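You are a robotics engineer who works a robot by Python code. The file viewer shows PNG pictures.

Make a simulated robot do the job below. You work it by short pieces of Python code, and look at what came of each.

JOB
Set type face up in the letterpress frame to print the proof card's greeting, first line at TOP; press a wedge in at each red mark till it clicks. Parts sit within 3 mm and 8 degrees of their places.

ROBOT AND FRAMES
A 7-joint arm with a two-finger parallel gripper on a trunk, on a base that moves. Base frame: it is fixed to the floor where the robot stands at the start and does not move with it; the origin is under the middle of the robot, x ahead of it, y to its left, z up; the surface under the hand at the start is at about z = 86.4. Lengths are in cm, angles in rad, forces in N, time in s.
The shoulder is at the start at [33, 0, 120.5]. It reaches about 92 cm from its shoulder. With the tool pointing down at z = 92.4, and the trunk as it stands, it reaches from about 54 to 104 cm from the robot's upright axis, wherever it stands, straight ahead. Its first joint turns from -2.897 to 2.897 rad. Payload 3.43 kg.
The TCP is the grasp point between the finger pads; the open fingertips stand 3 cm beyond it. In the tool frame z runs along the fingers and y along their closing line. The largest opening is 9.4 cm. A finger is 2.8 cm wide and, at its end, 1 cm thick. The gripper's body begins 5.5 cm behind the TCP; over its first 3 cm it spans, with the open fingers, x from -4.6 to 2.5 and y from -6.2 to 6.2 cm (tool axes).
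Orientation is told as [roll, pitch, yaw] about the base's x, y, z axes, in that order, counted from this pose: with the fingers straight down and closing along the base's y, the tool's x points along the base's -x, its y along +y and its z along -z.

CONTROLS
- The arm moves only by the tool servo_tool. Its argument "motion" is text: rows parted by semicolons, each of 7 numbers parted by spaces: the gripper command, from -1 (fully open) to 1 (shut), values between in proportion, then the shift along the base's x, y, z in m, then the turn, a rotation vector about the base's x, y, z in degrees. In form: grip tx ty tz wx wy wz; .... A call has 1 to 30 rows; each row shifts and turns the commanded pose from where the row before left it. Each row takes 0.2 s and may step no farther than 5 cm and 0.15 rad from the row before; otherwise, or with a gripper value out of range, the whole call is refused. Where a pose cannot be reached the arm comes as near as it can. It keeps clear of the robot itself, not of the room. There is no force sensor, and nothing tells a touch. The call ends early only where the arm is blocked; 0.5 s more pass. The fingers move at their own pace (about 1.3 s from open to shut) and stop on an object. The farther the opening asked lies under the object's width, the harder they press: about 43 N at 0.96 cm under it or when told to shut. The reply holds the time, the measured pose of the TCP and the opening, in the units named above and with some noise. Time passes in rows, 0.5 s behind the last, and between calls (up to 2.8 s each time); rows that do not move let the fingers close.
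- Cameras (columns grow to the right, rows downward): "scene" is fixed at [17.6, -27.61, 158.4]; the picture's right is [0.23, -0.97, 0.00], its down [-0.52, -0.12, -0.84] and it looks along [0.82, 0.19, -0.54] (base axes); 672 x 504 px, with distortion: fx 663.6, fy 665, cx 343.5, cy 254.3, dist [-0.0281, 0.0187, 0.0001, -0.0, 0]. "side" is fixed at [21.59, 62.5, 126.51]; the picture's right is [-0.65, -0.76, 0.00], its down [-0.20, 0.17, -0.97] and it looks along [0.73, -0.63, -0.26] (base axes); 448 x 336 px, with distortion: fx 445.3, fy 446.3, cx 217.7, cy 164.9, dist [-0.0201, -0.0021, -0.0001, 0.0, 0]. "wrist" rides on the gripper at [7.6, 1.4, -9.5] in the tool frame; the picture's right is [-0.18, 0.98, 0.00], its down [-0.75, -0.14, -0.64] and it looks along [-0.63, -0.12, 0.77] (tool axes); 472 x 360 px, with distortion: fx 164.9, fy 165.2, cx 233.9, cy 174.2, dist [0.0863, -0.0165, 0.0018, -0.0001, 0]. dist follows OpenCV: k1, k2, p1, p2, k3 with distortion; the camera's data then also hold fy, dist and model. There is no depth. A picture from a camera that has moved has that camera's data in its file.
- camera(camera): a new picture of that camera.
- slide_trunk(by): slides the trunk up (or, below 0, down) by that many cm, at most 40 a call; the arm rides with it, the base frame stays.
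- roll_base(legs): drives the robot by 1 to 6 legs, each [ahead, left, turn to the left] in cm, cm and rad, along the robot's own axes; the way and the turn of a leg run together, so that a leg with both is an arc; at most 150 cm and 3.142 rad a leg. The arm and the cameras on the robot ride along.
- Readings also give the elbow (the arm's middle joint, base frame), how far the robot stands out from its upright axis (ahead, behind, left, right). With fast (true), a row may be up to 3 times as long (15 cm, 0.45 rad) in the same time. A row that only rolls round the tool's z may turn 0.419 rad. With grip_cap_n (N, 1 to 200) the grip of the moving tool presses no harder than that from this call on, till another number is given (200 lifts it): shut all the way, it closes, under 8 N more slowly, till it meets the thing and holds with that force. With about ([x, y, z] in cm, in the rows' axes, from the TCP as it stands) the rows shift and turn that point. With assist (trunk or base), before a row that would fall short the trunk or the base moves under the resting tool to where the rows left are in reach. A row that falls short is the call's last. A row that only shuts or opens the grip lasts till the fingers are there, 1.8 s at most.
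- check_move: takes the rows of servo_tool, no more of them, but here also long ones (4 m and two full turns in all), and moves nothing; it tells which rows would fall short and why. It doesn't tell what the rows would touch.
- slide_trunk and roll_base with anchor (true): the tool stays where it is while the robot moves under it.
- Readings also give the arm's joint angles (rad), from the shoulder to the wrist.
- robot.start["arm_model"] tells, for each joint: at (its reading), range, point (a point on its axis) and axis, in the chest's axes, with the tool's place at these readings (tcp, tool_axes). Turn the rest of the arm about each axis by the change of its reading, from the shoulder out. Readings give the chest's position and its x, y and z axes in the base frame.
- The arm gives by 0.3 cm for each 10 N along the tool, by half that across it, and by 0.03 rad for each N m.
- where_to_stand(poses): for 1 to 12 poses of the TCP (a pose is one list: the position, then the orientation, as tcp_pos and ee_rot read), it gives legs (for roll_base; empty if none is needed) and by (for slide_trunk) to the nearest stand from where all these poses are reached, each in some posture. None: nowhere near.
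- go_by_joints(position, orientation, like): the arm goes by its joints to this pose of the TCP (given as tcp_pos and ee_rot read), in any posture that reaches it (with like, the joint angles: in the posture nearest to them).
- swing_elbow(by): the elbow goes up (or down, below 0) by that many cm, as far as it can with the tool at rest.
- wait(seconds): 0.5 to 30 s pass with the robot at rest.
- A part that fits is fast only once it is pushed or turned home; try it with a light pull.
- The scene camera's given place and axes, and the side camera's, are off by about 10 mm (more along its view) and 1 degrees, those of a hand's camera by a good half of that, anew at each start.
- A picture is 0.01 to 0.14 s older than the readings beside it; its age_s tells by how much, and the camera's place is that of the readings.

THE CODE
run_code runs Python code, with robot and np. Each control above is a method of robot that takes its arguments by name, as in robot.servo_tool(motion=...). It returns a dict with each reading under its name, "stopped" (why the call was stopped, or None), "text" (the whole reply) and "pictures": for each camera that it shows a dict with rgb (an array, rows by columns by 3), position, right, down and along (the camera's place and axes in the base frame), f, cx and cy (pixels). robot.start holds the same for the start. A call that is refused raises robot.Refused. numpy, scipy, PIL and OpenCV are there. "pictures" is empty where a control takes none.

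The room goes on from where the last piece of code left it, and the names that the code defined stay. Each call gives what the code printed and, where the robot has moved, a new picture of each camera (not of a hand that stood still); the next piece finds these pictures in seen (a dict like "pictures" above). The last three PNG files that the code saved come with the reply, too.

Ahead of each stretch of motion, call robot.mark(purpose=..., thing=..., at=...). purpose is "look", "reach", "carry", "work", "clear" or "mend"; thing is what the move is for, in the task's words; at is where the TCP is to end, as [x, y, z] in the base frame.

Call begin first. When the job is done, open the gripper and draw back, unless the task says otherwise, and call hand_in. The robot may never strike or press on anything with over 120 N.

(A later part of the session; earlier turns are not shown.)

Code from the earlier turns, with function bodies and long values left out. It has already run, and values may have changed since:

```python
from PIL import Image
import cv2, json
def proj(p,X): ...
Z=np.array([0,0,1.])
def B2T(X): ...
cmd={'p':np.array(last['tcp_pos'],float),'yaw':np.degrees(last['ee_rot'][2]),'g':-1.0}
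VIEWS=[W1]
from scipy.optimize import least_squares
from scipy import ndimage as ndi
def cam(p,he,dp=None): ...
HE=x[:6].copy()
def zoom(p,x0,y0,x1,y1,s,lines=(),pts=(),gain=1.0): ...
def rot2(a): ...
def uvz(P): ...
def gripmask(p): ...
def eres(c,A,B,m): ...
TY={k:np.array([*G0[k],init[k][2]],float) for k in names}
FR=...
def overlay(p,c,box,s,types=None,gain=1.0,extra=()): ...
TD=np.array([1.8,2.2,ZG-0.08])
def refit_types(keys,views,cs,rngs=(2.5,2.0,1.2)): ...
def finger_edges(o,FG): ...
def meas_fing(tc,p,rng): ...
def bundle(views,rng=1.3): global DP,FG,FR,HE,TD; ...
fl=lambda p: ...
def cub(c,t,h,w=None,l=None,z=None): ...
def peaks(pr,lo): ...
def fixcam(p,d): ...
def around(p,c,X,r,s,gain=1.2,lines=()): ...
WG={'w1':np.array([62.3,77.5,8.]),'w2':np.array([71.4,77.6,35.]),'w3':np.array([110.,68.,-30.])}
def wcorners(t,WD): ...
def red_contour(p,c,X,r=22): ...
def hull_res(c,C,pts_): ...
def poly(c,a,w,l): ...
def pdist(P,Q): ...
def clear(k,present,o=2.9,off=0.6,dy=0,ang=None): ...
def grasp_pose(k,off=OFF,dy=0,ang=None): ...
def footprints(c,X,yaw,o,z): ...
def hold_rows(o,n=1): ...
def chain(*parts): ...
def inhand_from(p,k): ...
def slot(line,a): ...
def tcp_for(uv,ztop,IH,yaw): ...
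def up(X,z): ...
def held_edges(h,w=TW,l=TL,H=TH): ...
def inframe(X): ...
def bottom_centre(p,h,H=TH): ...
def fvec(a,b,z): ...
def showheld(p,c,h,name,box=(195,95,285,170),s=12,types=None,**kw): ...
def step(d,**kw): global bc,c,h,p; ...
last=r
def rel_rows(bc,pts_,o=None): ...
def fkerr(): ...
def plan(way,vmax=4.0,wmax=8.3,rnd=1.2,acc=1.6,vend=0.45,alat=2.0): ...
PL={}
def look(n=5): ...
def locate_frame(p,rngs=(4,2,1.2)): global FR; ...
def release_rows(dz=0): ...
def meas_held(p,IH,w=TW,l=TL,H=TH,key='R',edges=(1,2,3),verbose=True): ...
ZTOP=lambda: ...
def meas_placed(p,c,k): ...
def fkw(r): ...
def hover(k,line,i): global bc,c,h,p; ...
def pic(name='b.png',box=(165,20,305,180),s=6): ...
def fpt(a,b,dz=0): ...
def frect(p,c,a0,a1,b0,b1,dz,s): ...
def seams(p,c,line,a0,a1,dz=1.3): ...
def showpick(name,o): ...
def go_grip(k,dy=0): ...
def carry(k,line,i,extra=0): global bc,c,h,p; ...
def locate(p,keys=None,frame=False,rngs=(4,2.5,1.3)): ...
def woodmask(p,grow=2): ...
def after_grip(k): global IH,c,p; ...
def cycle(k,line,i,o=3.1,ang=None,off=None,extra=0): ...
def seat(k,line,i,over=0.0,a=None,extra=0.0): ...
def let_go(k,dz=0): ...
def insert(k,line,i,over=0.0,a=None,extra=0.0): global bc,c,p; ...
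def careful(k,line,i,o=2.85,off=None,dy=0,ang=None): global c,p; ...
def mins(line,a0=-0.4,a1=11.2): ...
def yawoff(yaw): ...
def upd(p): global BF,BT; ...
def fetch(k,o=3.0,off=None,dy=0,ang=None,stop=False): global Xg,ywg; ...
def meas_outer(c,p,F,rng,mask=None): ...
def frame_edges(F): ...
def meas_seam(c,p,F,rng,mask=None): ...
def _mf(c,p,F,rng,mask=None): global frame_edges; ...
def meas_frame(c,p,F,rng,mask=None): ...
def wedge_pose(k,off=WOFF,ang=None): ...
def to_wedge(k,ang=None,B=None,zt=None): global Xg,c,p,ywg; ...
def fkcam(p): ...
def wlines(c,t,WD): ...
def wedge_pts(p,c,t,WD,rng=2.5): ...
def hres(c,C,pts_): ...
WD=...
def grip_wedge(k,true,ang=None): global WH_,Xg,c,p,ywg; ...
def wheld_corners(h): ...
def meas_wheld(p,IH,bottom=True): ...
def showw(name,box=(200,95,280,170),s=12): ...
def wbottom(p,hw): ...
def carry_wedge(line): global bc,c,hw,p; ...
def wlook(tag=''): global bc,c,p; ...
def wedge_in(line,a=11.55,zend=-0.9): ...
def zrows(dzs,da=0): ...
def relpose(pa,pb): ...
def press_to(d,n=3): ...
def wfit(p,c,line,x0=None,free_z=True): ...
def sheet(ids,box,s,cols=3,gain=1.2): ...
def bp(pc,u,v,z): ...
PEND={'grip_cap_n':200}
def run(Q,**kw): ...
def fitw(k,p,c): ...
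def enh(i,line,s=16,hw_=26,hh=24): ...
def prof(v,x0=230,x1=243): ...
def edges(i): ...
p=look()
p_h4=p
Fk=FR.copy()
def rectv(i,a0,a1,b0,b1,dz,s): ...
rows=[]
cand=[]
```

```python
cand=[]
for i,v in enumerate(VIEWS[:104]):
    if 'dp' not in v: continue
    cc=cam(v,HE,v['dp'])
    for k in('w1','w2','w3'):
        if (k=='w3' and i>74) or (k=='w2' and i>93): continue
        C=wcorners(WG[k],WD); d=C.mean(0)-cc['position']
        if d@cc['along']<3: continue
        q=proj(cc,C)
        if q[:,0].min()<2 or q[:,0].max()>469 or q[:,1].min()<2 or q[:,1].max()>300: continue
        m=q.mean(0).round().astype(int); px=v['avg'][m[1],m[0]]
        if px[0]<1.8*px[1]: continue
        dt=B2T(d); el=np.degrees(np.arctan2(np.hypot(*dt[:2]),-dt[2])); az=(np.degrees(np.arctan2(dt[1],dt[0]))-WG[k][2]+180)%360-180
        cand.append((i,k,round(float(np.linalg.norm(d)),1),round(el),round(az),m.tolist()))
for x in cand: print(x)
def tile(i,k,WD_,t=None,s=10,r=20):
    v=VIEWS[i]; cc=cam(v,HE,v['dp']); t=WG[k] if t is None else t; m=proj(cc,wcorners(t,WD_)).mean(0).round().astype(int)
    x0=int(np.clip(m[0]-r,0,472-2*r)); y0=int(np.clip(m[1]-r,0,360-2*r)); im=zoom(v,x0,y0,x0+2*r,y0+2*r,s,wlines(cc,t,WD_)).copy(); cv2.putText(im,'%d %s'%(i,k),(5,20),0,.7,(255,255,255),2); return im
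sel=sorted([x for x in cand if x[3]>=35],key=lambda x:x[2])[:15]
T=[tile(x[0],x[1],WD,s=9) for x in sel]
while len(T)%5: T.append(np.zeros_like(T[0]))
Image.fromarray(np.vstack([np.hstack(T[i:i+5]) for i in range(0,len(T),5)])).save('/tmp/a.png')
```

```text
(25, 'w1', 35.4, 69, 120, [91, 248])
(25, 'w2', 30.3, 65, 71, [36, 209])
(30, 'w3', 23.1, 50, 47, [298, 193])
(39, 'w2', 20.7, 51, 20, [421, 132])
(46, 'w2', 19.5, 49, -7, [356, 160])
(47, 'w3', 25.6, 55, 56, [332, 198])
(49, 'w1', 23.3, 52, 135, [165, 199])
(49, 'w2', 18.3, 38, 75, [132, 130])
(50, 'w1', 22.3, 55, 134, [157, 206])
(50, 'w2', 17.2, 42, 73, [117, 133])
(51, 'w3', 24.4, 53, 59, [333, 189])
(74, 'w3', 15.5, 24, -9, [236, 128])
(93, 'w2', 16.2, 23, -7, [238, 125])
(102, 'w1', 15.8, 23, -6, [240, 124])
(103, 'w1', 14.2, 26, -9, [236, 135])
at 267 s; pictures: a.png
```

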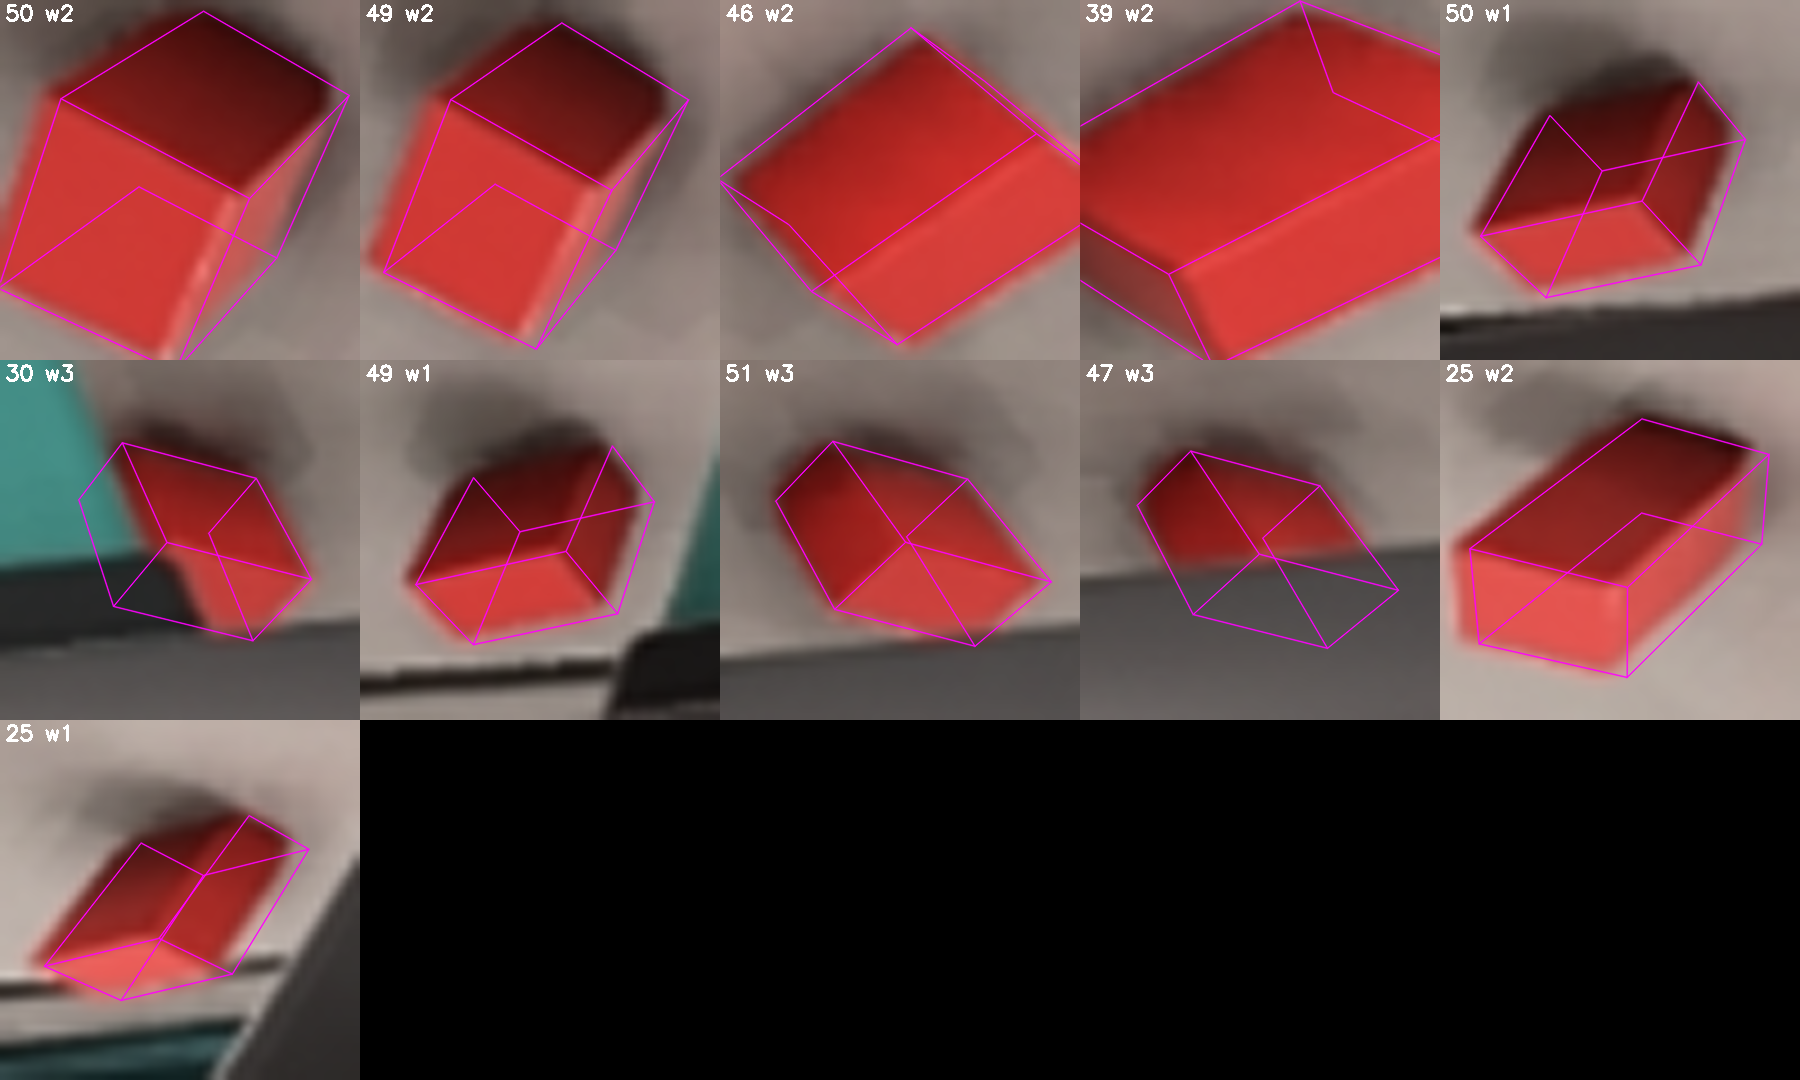

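```python
def hue_pts(v,cc,C):
    q=proj(cc,C); x0,y0=np.maximum(q.min(0)-7,0).astype(int); x1,y1=(q.max(0)+8).astype(int)
    a=v['avg'][y0:y1,x0:x1].astype(np.float32); a=cv2.resize(a,None,fx=8,fy=8,interpolation=cv2.INTER_LINEAR)
    r=(a[...,0]-a[...,1])/(a[...,0]+a[...,1]+4); m=(r>0.36).astype(np.uint8)
    cs=max(cv2.findContours(m,cv2.RETR_EXTERNAL,cv2.CHAIN_APPROX_NONE)[0],key=len)[:,0][::6]
    return (cs+0.5)/8-0.5+[x0,y0]
S=[(50,'w2'),(49,'w2'),(46,'w2'),(39,'w2'),(50,'w1'),(49,'w1'),(25,'w2'),(93,'w2'),(102,'w1'),(74,'w3')]
DAT=[]
for i,k in S:
    v=VIEWS[i]; cc=cam(v,HE,v['dp']); DAT.append((cc,k,hue_pts(v,cc,wcorners(WG[k],WD))))
def fW(x):
    W=np.r_[x[0],x[1],x[2],WD[4]+x[3],WD[4]]; out=[]
    for j,(cc,k,q) in enumerate(DAT):
        t=WG[k]+x[5+3*j:8+3*j]; out.append((hres(cc,wcorners(t,W),q)-x[4])/.3)
    return np.concatenate(out+[x[5:]/np.tile([.2,.2,1],len(DAT)),[(x[2]-2.19)/.01]])
s=least_squares(fW,np.r_[1.35,1.2,2.19,2.03,0,np.zeros(3*len(DAT))],loss='soft_l1'); print(s.x[:5].round(3),np.median(abs(s.fun))*.3); print(s.x[5:].reshape(-1,3).round(2))
Wn=np.r_[s.x[:3],WD[4]+s.x[3],WD[4]]
T=[]
for j,(i,k) in enumerate(S):
    T.append(tile(i,k,Wn,WG[k]+s.x[5+3*j:8+3*j],s=7,r=26))
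Image.fromarray(np.clip(255*(np.vstack([np.hstack(T[i:i+5]) for i in range(0,len(T),5)])/230)**0.7,0,255).astype(np.uint8)).save('/tmp/a.png')
```

```text
[ 1.287  1.082  2.135  2.044 -0.154] 0.18546366504297337
[[ 0.14  0.06 -0.82]
 [ 0.13  0.12 -0.47]
 [ 0.05  0.09 -0.43]
 [-0.01  0.06  0.82]
 [ 0.16  0.09  0.51]
 [ 0.14  0.14  0.94]
 [ 0.2   0.01 -1.42]
 [-0.01 -0.01 -0.08]
 [-0.02  0.01 -0.96]
 [-0.07  0.08 -0.26]]
at 267 s; pictures: a.png
```

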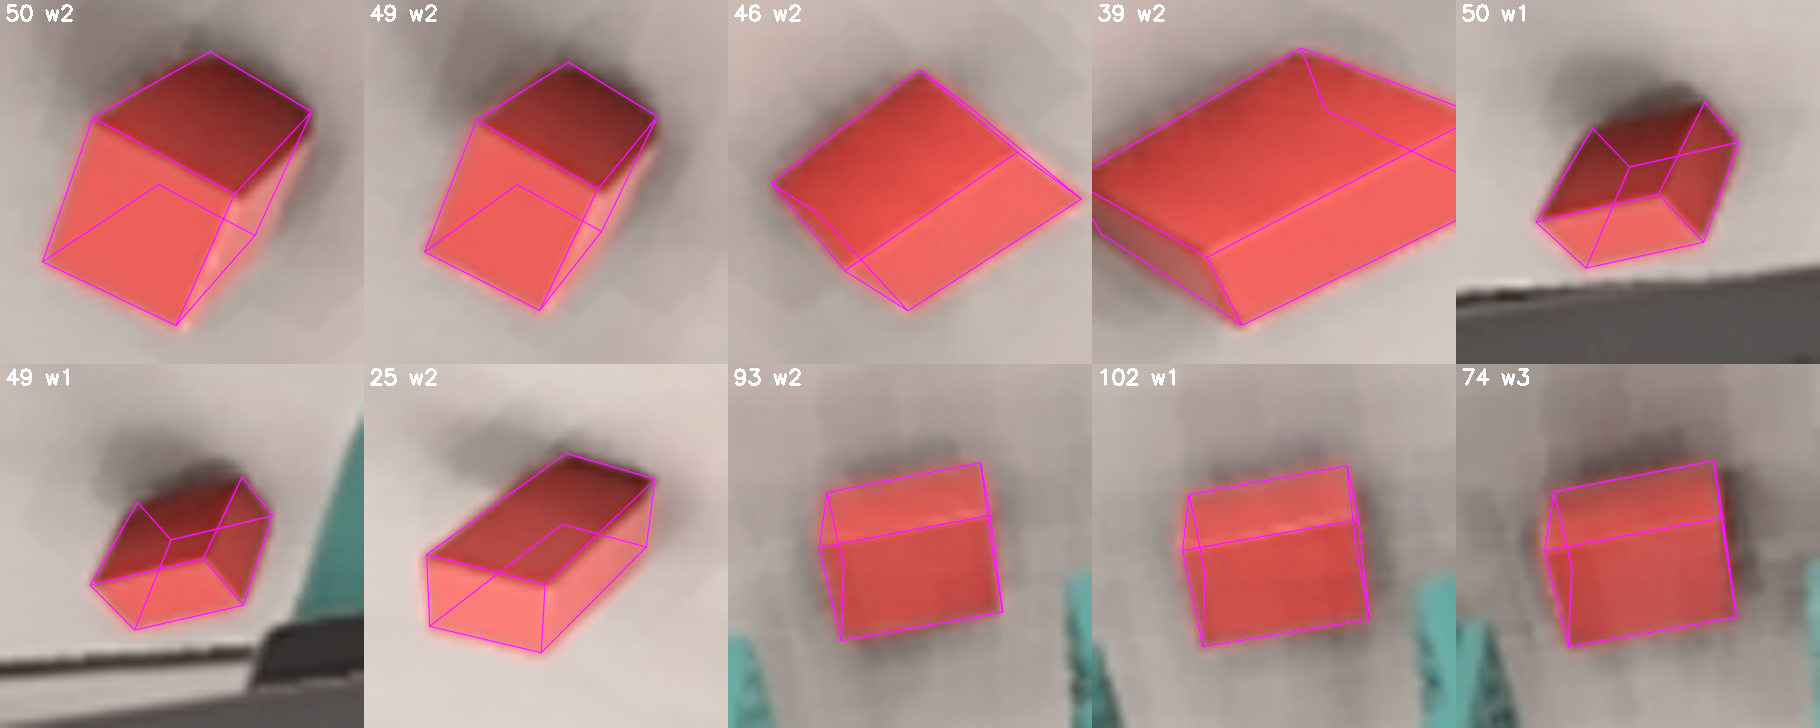

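```python
PEND.clear()
robot.mark(purpose='mend',thing='wedge',at=(np.array(last['tcp_pos'])-0.3*Z).round(1).tolist())
run(chain(lambda:rel_rows(np.zeros(3),[(0.01,0.03,-0.3),(0.02,0.05,-0.55)]),lambda:hold_rows(2.85)))
PEND['grip_cap_n']=200
p=look(); c=locate_frame(p); relpose(p_h4,p); p_r1=p; edges(len(VIEWS)-1)
Image.fromarray(sheet([108,len(VIEWS)-1],(200,100,280,170),10,2)).save('/tmp/a.png')
```

```text
t 268.1 rows 3 uvz [102.66  58.16  91.29] err [ 0.25 -0.19 -0.31] rp [0.003, 0.001] eyaw -0.19 open 2.87 q [0.504, 1.576, -1.805, 1.574, -1.567, 1.333, -1.442]
 frame [90.09 62.13  0.13] moved [ 0.08 -0.08 -0.21] n 132 med 0.10 edges [13, 14] dz -0.00 true-cmd [ 0.35 -0.29 -0.38] rp [0.0048 0.0011] yaw to frame 0.22
n 14 frame moved against the hand [-0.112 -0.089  0.245] turn (u,v,z) [-0.0038  0.0058  0.    ] res 0.11
110 type edge 131.2 highlight 134.6 far 150.2 frame out 160.2 | width 15.6 far-out -10.0 type-out -29.0
at 268 s; pictures: scene, wrist, side, a.png
```

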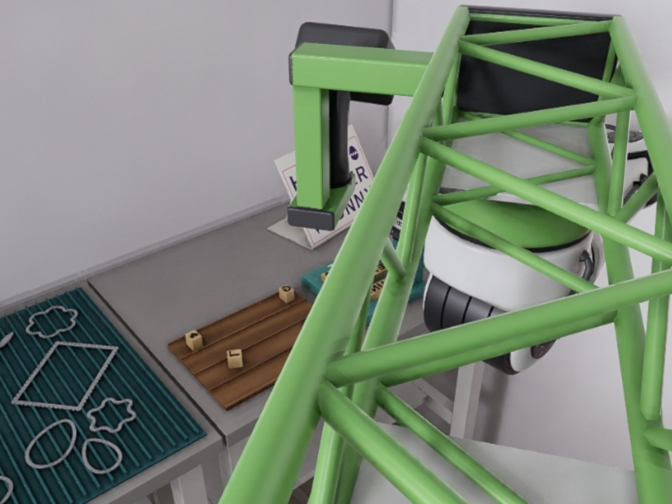

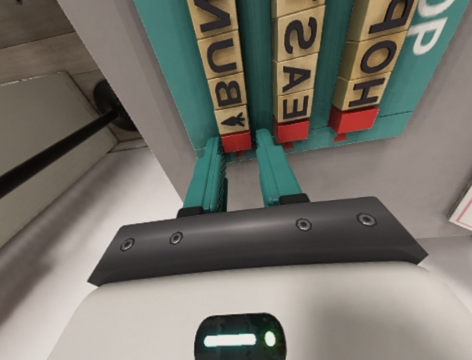

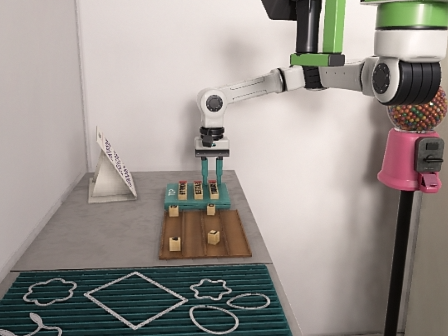

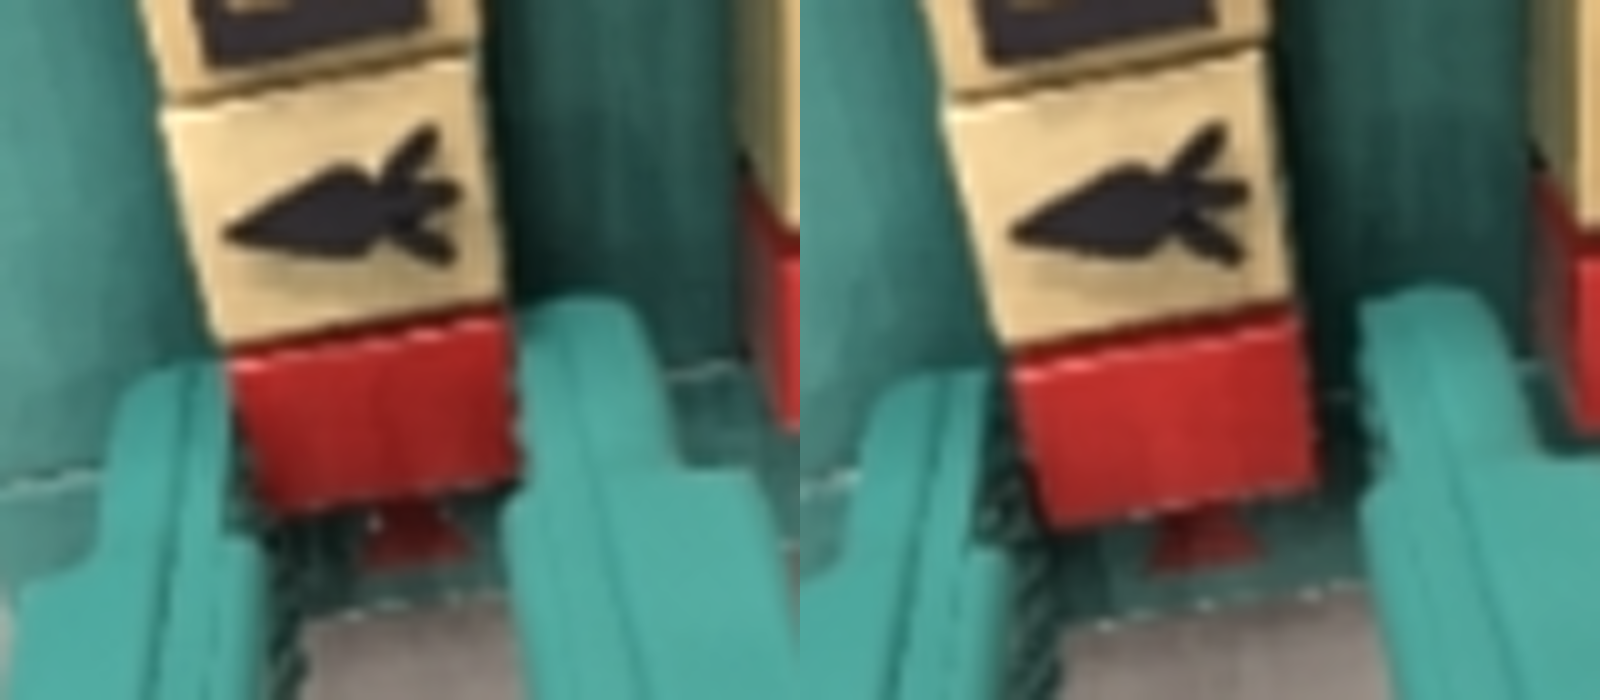

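```python
print(TD); print({k:np.round(v,2) for k,v in TY.items() if k not in PL} if isinstance(TY,dict) else TY); print(list(PL)[:3] if 'PL' in globals() else '')
Image.fromarray(np.hstack([zoom(VIEWS[103],60,115,140,195,8,[]),zoom(VIEWS[102],0,115,80,195,8,[]),zoom(VIEWS[94],20,125,100,205,8,[])])).save('/tmp/a.png')
rows=[]
for i in (101,110):
    im,cp=rectv(i,9.2,14.2,-6,6,1.38,80); rows.append(np.clip(im*1.2,0,255).astype(np.uint8))
Image.fromarray(np.hstack(rows)).save('/tmp/b.png')
```

```text
[ 1.75217591  2.17358988 88.33707674]
{'heart': array([ 63.83,  67.53, 181.09]), 'G': array([82.89, 68.34, -1.5 ]), 'L': array([66.6 , 59.48, 62.54]), 'D': array([83.33, 59.18, 81.8 ])}
['R', 'E1', 'T']
at 268 s; pictures: a.png, b.png
```

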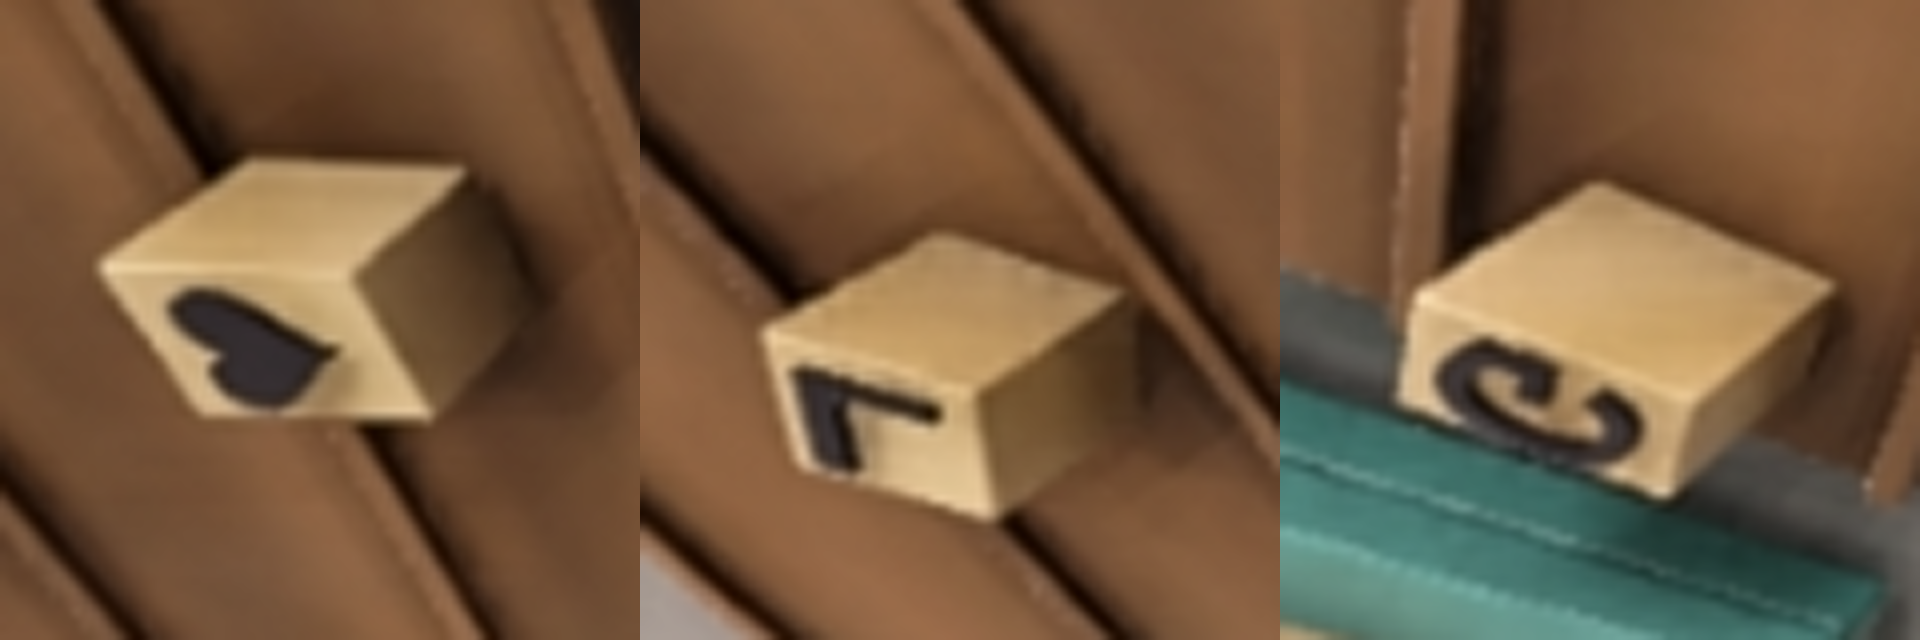

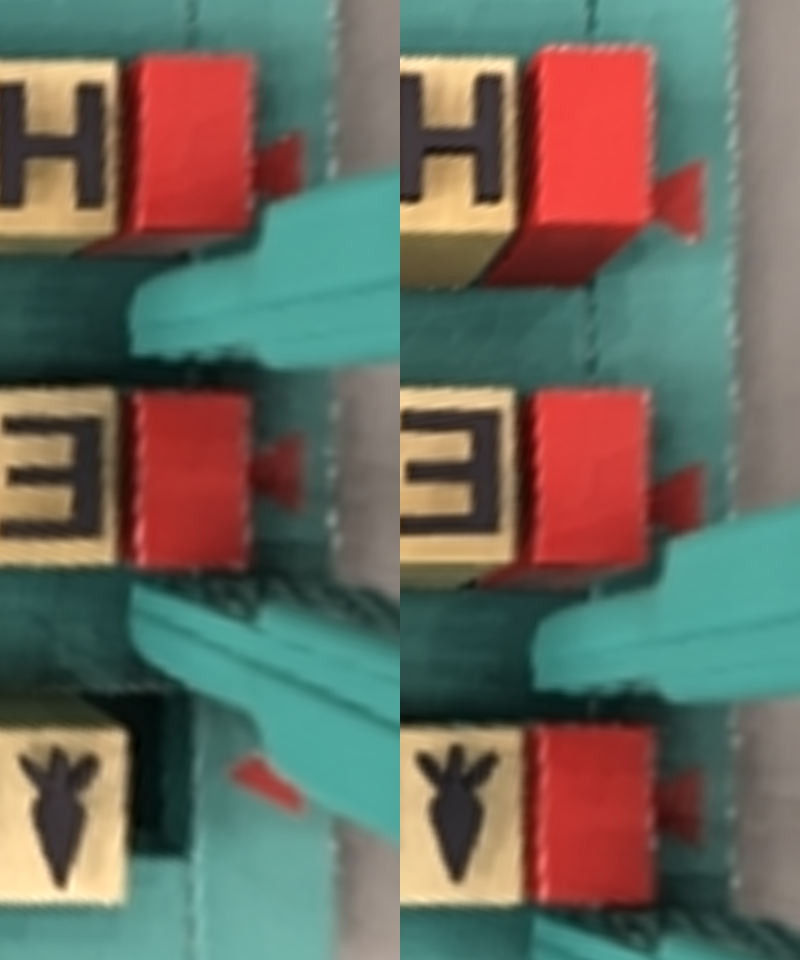

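```python
D_=[(103,'heart',(60,115),0,[(98,265),(352,280),(432,420),(203,413)],[(248,155),(470,168),(535,295)]),
    (102,'L',(0,115),640,[(760,332),(975,398),(992,522),(797,465)],[(938,232),(1130,290)]),
    (94,'G',(20,125),1280,[(1412,295),(1692,402),(1668,503),(1397,400)],[(1598,180),(1838,285)])]
for i,k,o,dx,top,bot in D_:
    v=VIEWS[i]; cc=cam(v,HE,v['dp']); q=(np.array(top+bot,float)-[dx,0])/8-0.5+o
    def box(x): return np.array([uvz([*(x[:2]+rot2(x[2])@[a*1.77/2,b*2.19/2]),x[3]]) for a,b in((-1,-1),(1,-1),(1,1),(-1,1))])
    x0=np.r_[TY[k],88.34,2.2]; pq=proj(cc,box(x0)); od=[np.argmin(np.linalg.norm(pq-a,axis=1)) for a in q[:4]]
    f=lambda x:(proj(cc,np.vstack([box(x)[od],box(x)[od][:len(bot)]-x[4]*Z]))-q).ravel()
    s=least_squares(f,x0); print(k,od,s.x.round(2),'res',abs(s.fun).max().round(2))
    s=least_squares(lambda x:f(np.r_[x[:3],88.34,x[3]]),x0[[0,1,2,4]]); print('   top fixed',s.x.round(2),abs(s.fun).max().round(2))
def wedge_a(i,line,dz=1.5):
    b=(2-line)*FR[6]; im,cp=rectv(i,9.5,13.2,b-0.7,b+0.7,dz,200); pr=im.mean(0); a=9.5+(np.arange(len(pr))+.5)/200
    hue=(pr[:,0]-pr[:,1]); w=(a>11.9)&(a<12.5); far=a[w][np.argmin(np.gradient(hue)[w])]
    w=(a>10.7)&(a<11.2); near=a[w][np.argmax(np.gradient(pr[:,0])[w])]
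    w=(a>10.3)&(a<10.9); ty=a[w][np.argmin(np.gradient(pr[:,1])[w])]
    im,cp=rectv(i,13.5,15,b+0.9,b+1.5,0,200) if True else None; pr=im.mean(0); a2=13.5+(np.arange(len(pr))+.5)/200; out=a2[np.argmax(np.gradient(pr[:,0]))]
    return np.round([ty,near,far,out],3)
for i in(86,92,97,101,104,105,106,108,109,110):
    print(i,*[wedge_a(i,l) for l in(1,2,3)])
```

```text
heart [np.int64(2), np.int64(1), np.int64(0), np.int64(3)] [ 64.05  67.14 180.67  87.93   2.23] res 1.25
   top fixed [ 63.77  67.52 180.96   2.15] 1.61
L [np.int64(3), np.int64(2), np.int64(1), np.int64(0)] [66.69 59.16 62.45 88.17  2.17] res 0.6
   top fixed [66.56 59.4  62.41  2.14] 0.62
G [np.int64(0), np.int64(3), np.int64(2), np.int64(1)] [83.02 68.25 -1.03 88.16  2.17] res 0.59
   top fixed [82.75 68.35 -1.01  2.14] 0.75
86 [10.618 10.842 12.238 14.258] [10.622 11.152 12.478 14.708] [10.702 11.192 12.048 14.628]
92 [10.602 10.862 12.242 14.252] [10.608 11.192 12.498 14.712] [10.702 11.152 12.012 14.228]
97 [10.612 10.888 12.262 14.268] [10.598 10.848 12.222 14.098] [10.708 11.192 11.902 14.838]
101 [10.598 10.882 12.258 14.262] [10.592 10.842 12.192 14.302] [10.698 11.178 12.488 14.598]
104 [10.602 10.872 12.262 14.238] [10.598 10.852 12.222 14.242] [10.692 11.128 12.038 14.258]
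105 [10.598 10.878 12.242 14.222] [10.592 10.852 12.228 14.248] [10.688 10.838 12.208 13.502]
106 [10.608 10.882 12.268 14.238] [10.598 10.862 12.212 14.268] [10.698 10.848 12.218 14.928]
108 [10.608 10.888 12.268 14.258] [10.598 10.858 12.222 14.262] [10.692 10.848 12.208 14.068]
109 [10.578 10.862 12.232 14.262] [10.572 10.828 12.192 14.208] [10.658 10.812 12.452 13.598]
110 [10.592 10.872 12.262 14.258] [10.578 10.842 12.212 14.298] [10.668 10.862 12.268 14.288]
at 268 s; pictures: none, as the robot has not moved
```

```python
hc=inframe(p['true']); print(hc.round(2))
da,db=12.42-hc[0],-FR[6]-hc[1]
robot.mark(purpose='work',thing='wedge',at=(np.array(last['tcp_pos'])+fvec(da,db,1.2)).round(1).tolist())
run(chain(lambda:rel_rows(np.zeros(3),[(0,db*.3,0.5),(da*.5,db*.7,1.2),(da,db,1.65)]),lambda:hold_rows(0),lambda:zrows([-0.3,-0.6])))
p=look(); c=locate_frame(p); p_t0=p; print(inframe(p['true']).round(2),fkerr().round(2),wedge_a(len(VIEWS)-1,3))
Image.fromarray(sheet([110,len(VIEWS)-1],(200,100,280,170),10,2)).save('/tmp/a.png')
```

```text
[12.65 -4.1   3.55]
t 270.6 rows 6 uvz [102.37  58.1   92.33] err [ 0.2  -0.15 -0.32] rp [0.004, 0.001] eyaw -0.19 open 0.01 q [0.51, 1.592, -1.792, 1.593, -1.553, 1.344, -1.431]
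 frame [9.001e+01 6.219e+01 6.000e-02] moved [-0.08  0.05 -0.08] n 145 med 0.12 edges [13, 14, 15] dz -0.07 true-cmd [ 0.26 -0.33 -0.38] rp [0.0056 0.0024] yaw to frame 0.27
[12.42 -4.28  4.6 ] [ 0.25 -0.21 -0.12] [10.688 10.832 11.958 13.782]
at 271 s; pictures: scene, wrist, side, a.png
```

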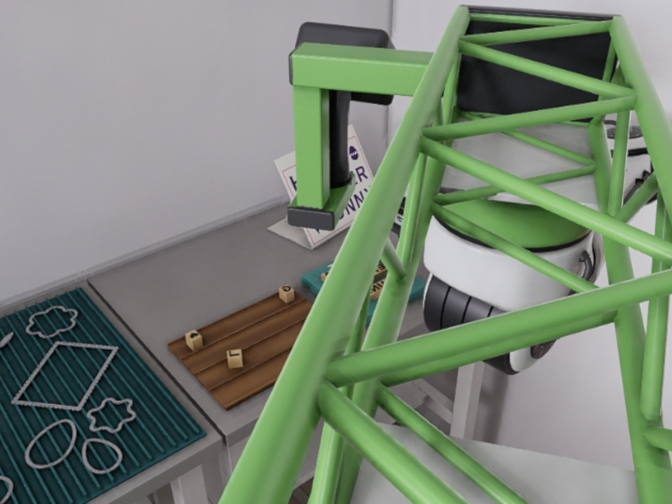

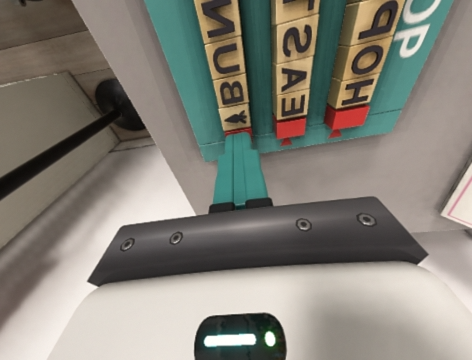

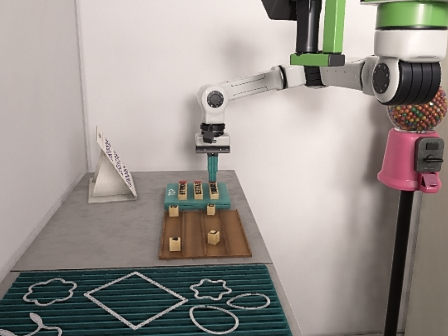

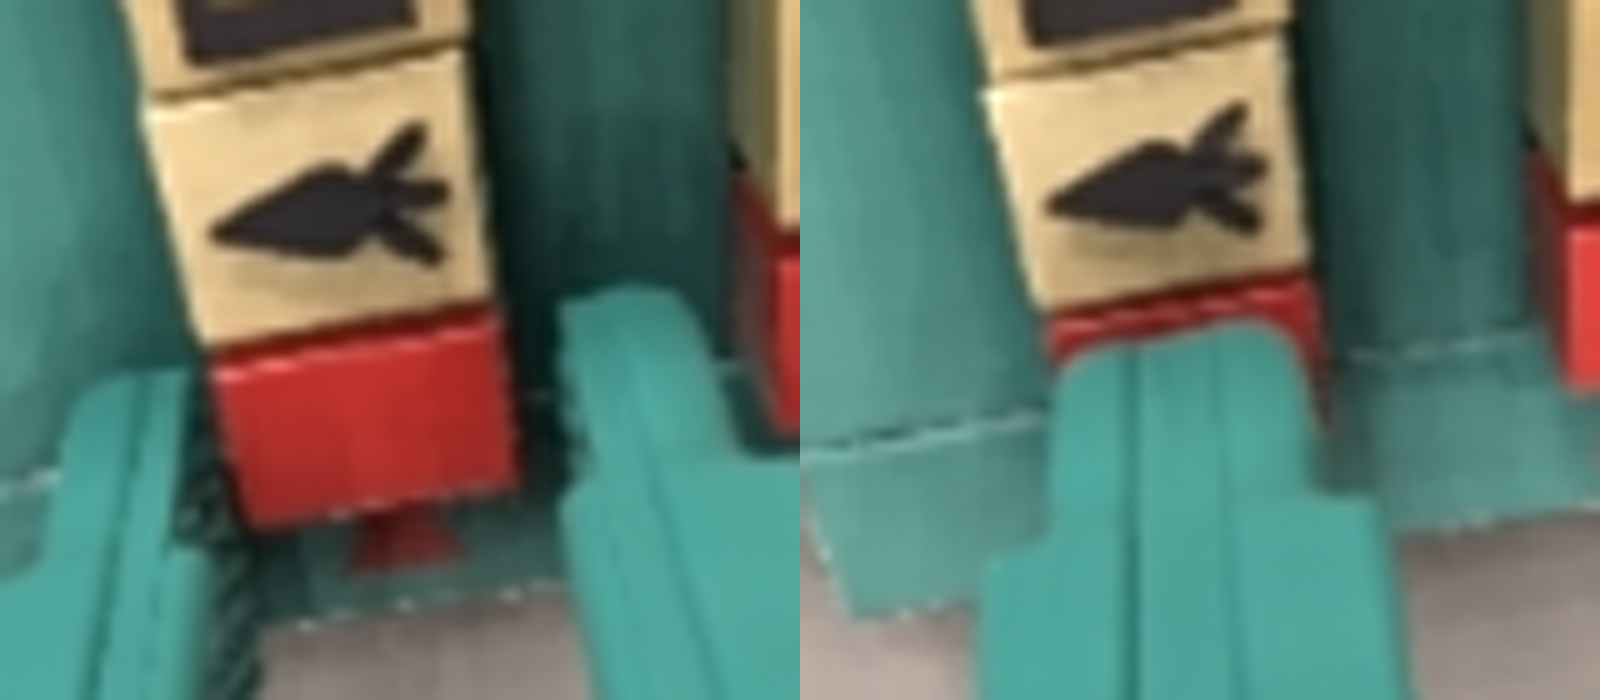

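```python
hw=np.array([1.0,0,3.1,0,0])
run(zrows([-0.35,-0.75,-1.1,-1.1]))
p=look(); c=locate_frame(p); relpose(p_t0,p); p_t1=p; print(inframe(p['true']).round(2),fkerr().round(2),wedge_a(len(VIEWS)-1,3))
Image.fromarray(sheet([111,len(VIEWS)-1],(200,100,280,170),10,2)).save('/tmp/a.png')
```

```text
t 271.4 rows 4 uvz [102.39  58.12  92.32] err [ 0.21 -0.13  0.77] rp [0.003, 0.005] eyaw -0.25 open 0.01 q [0.508, 1.588, -1.792, 1.588, -1.552, 1.344, -1.436]
 frame [89.9  62.26  0.17] moved [-0.11  0.08  0.11] n 142 med 0.12 edges [13, 14] dz 0.00 true-cmd [ 0.23 -0.25  0.63] rp [0.0054 0.0052] yaw to frame 0.26
n 14 frame moved against the hand [-0.007 -0.013  0.018] turn (u,v,z) [-0.0005 -0.0019  0.    ] res 0.06
[12.49 -4.3   4.51] [ 0.22 -0.13  0.82] [10.708 10.852 11.972 13.788]
at 271 s; pictures: scene, wrist, side, a.png
```

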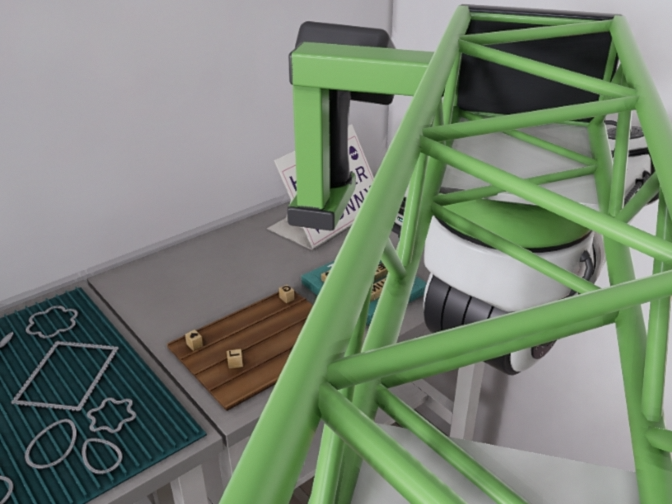

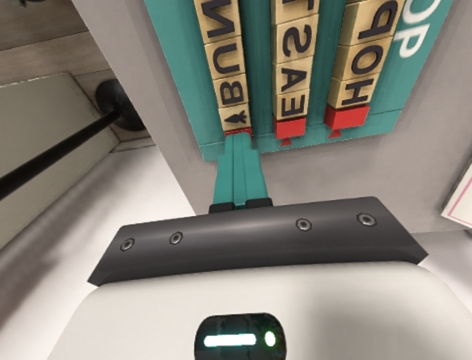

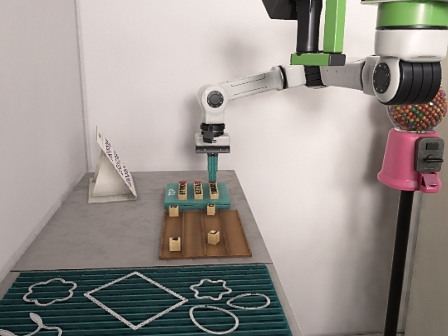

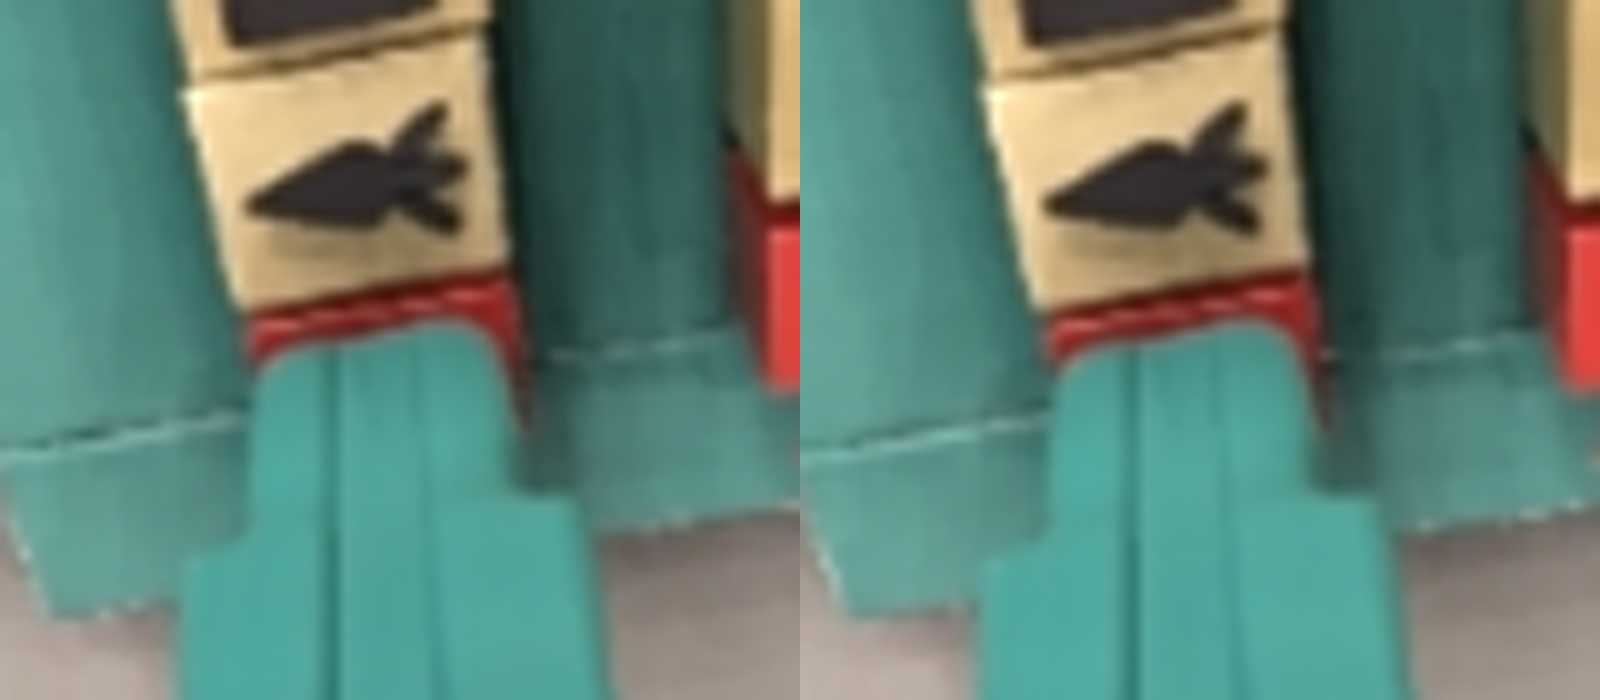

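```python
run(zrows([-0.35,-0.7,-1.0,-1.0,-1.0]))
p=look(); c=locate_frame(p); relpose(p_t1,p); p_t2=p; print(inframe(p['true']).round(2),fkerr().round(2),wedge_a(len(VIEWS)-1,3))
Image.fromarray(sheet([112,len(VIEWS)-1],(200,100,280,170),10,2)).save('/tmp/a.png')
```

```text
t 272.5 rows 5 uvz [102.4   58.11  92.31] err [ 0.22 -0.14  1.76] rp [0.007, 0.006] eyaw -0.19 open 0.01 q [0.51, 1.587, -1.792, 1.587, -1.552, 1.342, -1.438]
 frame [9.001e+01 6.227e+01 9.000e-02] moved [ 0.1   0.01 -0.08] n 142 med 0.12 edges [13, 14] dz -0.00 true-cmd [ 0.31 -0.26  1.64] rp [0.0081 0.0067] yaw to frame 0.28
n 14 frame moved against the hand [ 0.003  0.005 -0.004] turn (u,v,z) [-0.0017 -0.0011 -0.0002] res 0.03
[12.48 -4.3   4.52] [ 0.3  -0.14  1.84] [10.708 10.852 11.972 13.772]
at 273 s; pictures: scene, wrist, side, a.png
```

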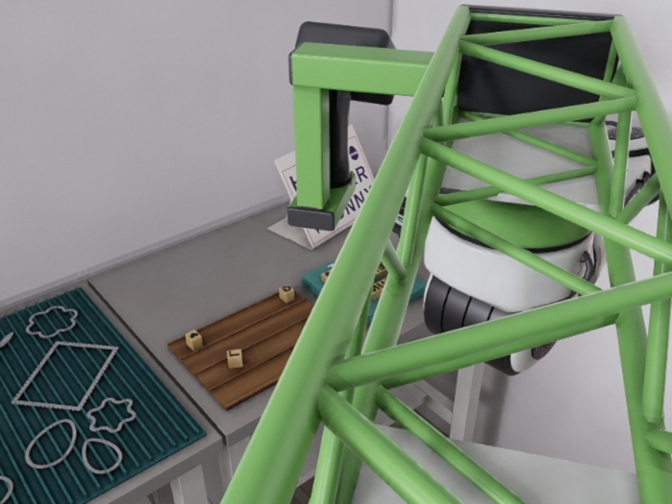

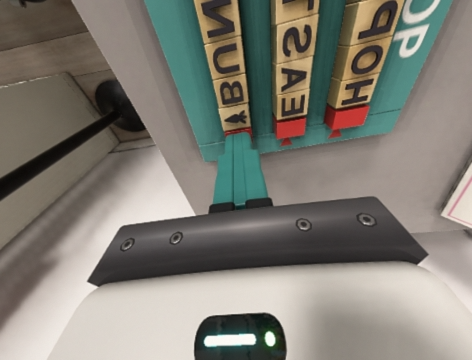

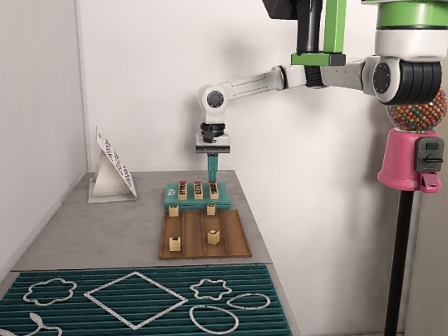

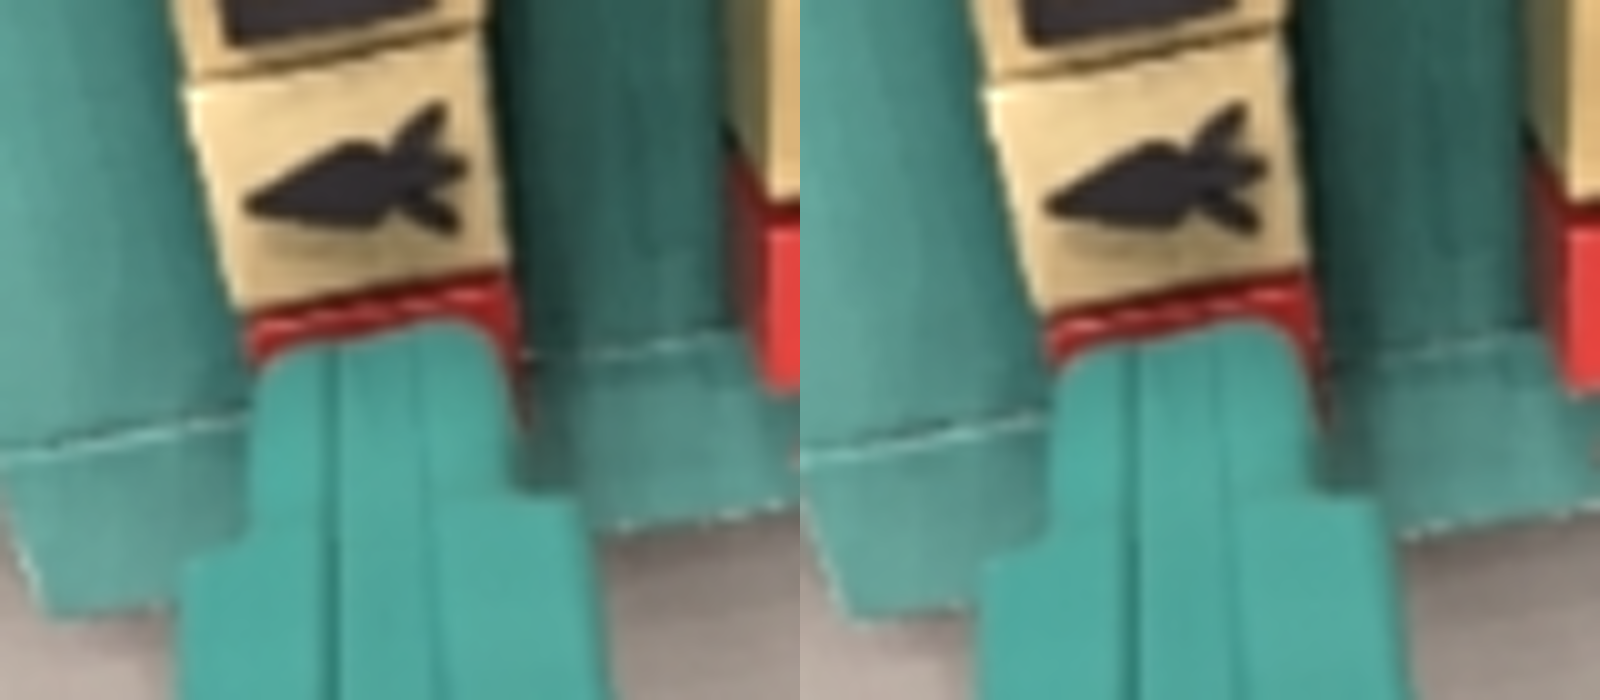

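```python
def press_top(line,da=0.0,db=0.0):
    X=cmd['p']+fvec(da,FR[6]+db,0)
    robot.mark(purpose='work',thing='wedge',at=up(X,92.32).round(1).tolist())
    Q=chain(lambda:plan([(up(cmd['p'],93.4),None,None),(up(X,93.4),None,None),(up(X,92.75),None,None)],rnd=0.4,acc=1.2),lambda:zrows([-0.35,-0.75,-1.1,-1.1,-1.1]))
    print([round(q[2],2) for q in Q]); run(Q)
press_top(2,-0.03,0.07)
p=look(); c=locate_frame(p); i=len(VIEWS)-1; print(inframe(p['true']).round(2),fkerr().round(2),*[wedge_a(i,l) for l in(1,2,3)])
pic('/tmp/a.png',(150,70,320,180),8)
```

```text
[90.98, 92.32, 93.32, 93.4, 93.4, 93.4, 93.0, 92.75, np.float64(92.4), np.float64(92.0), np.float64(91.65), np.float64(91.65), np.float64(91.65)]
t 275.2 rows 13 uvz [102.25  62.37  92.41] err [ 0.1  -0.16  0.76] rp [0.006, 0.003] eyaw -0.07 open 0.01 q [0.396, 1.576, -1.784, 1.438, -1.532, 1.353, -1.475]
 frame [89.98 62.23  0.11] moved [-0.03 -0.04  0.02] n 161 med 0.09 edges [13, 14, 15] dz 0.10 true-cmd [ 0.3  -0.12  0.59] rp [0.0075 0.0052] yaw to frame 0.32
[12.47  0.15  4.57] [ 0.29 -0.    0.68] [10.608 10.872 12.262 14.272] [10.598 10.838 11.968 13.758] [10.702 10.862 12.228 14.238]
at 275 s; pictures: scene, wrist, side, a.png
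```

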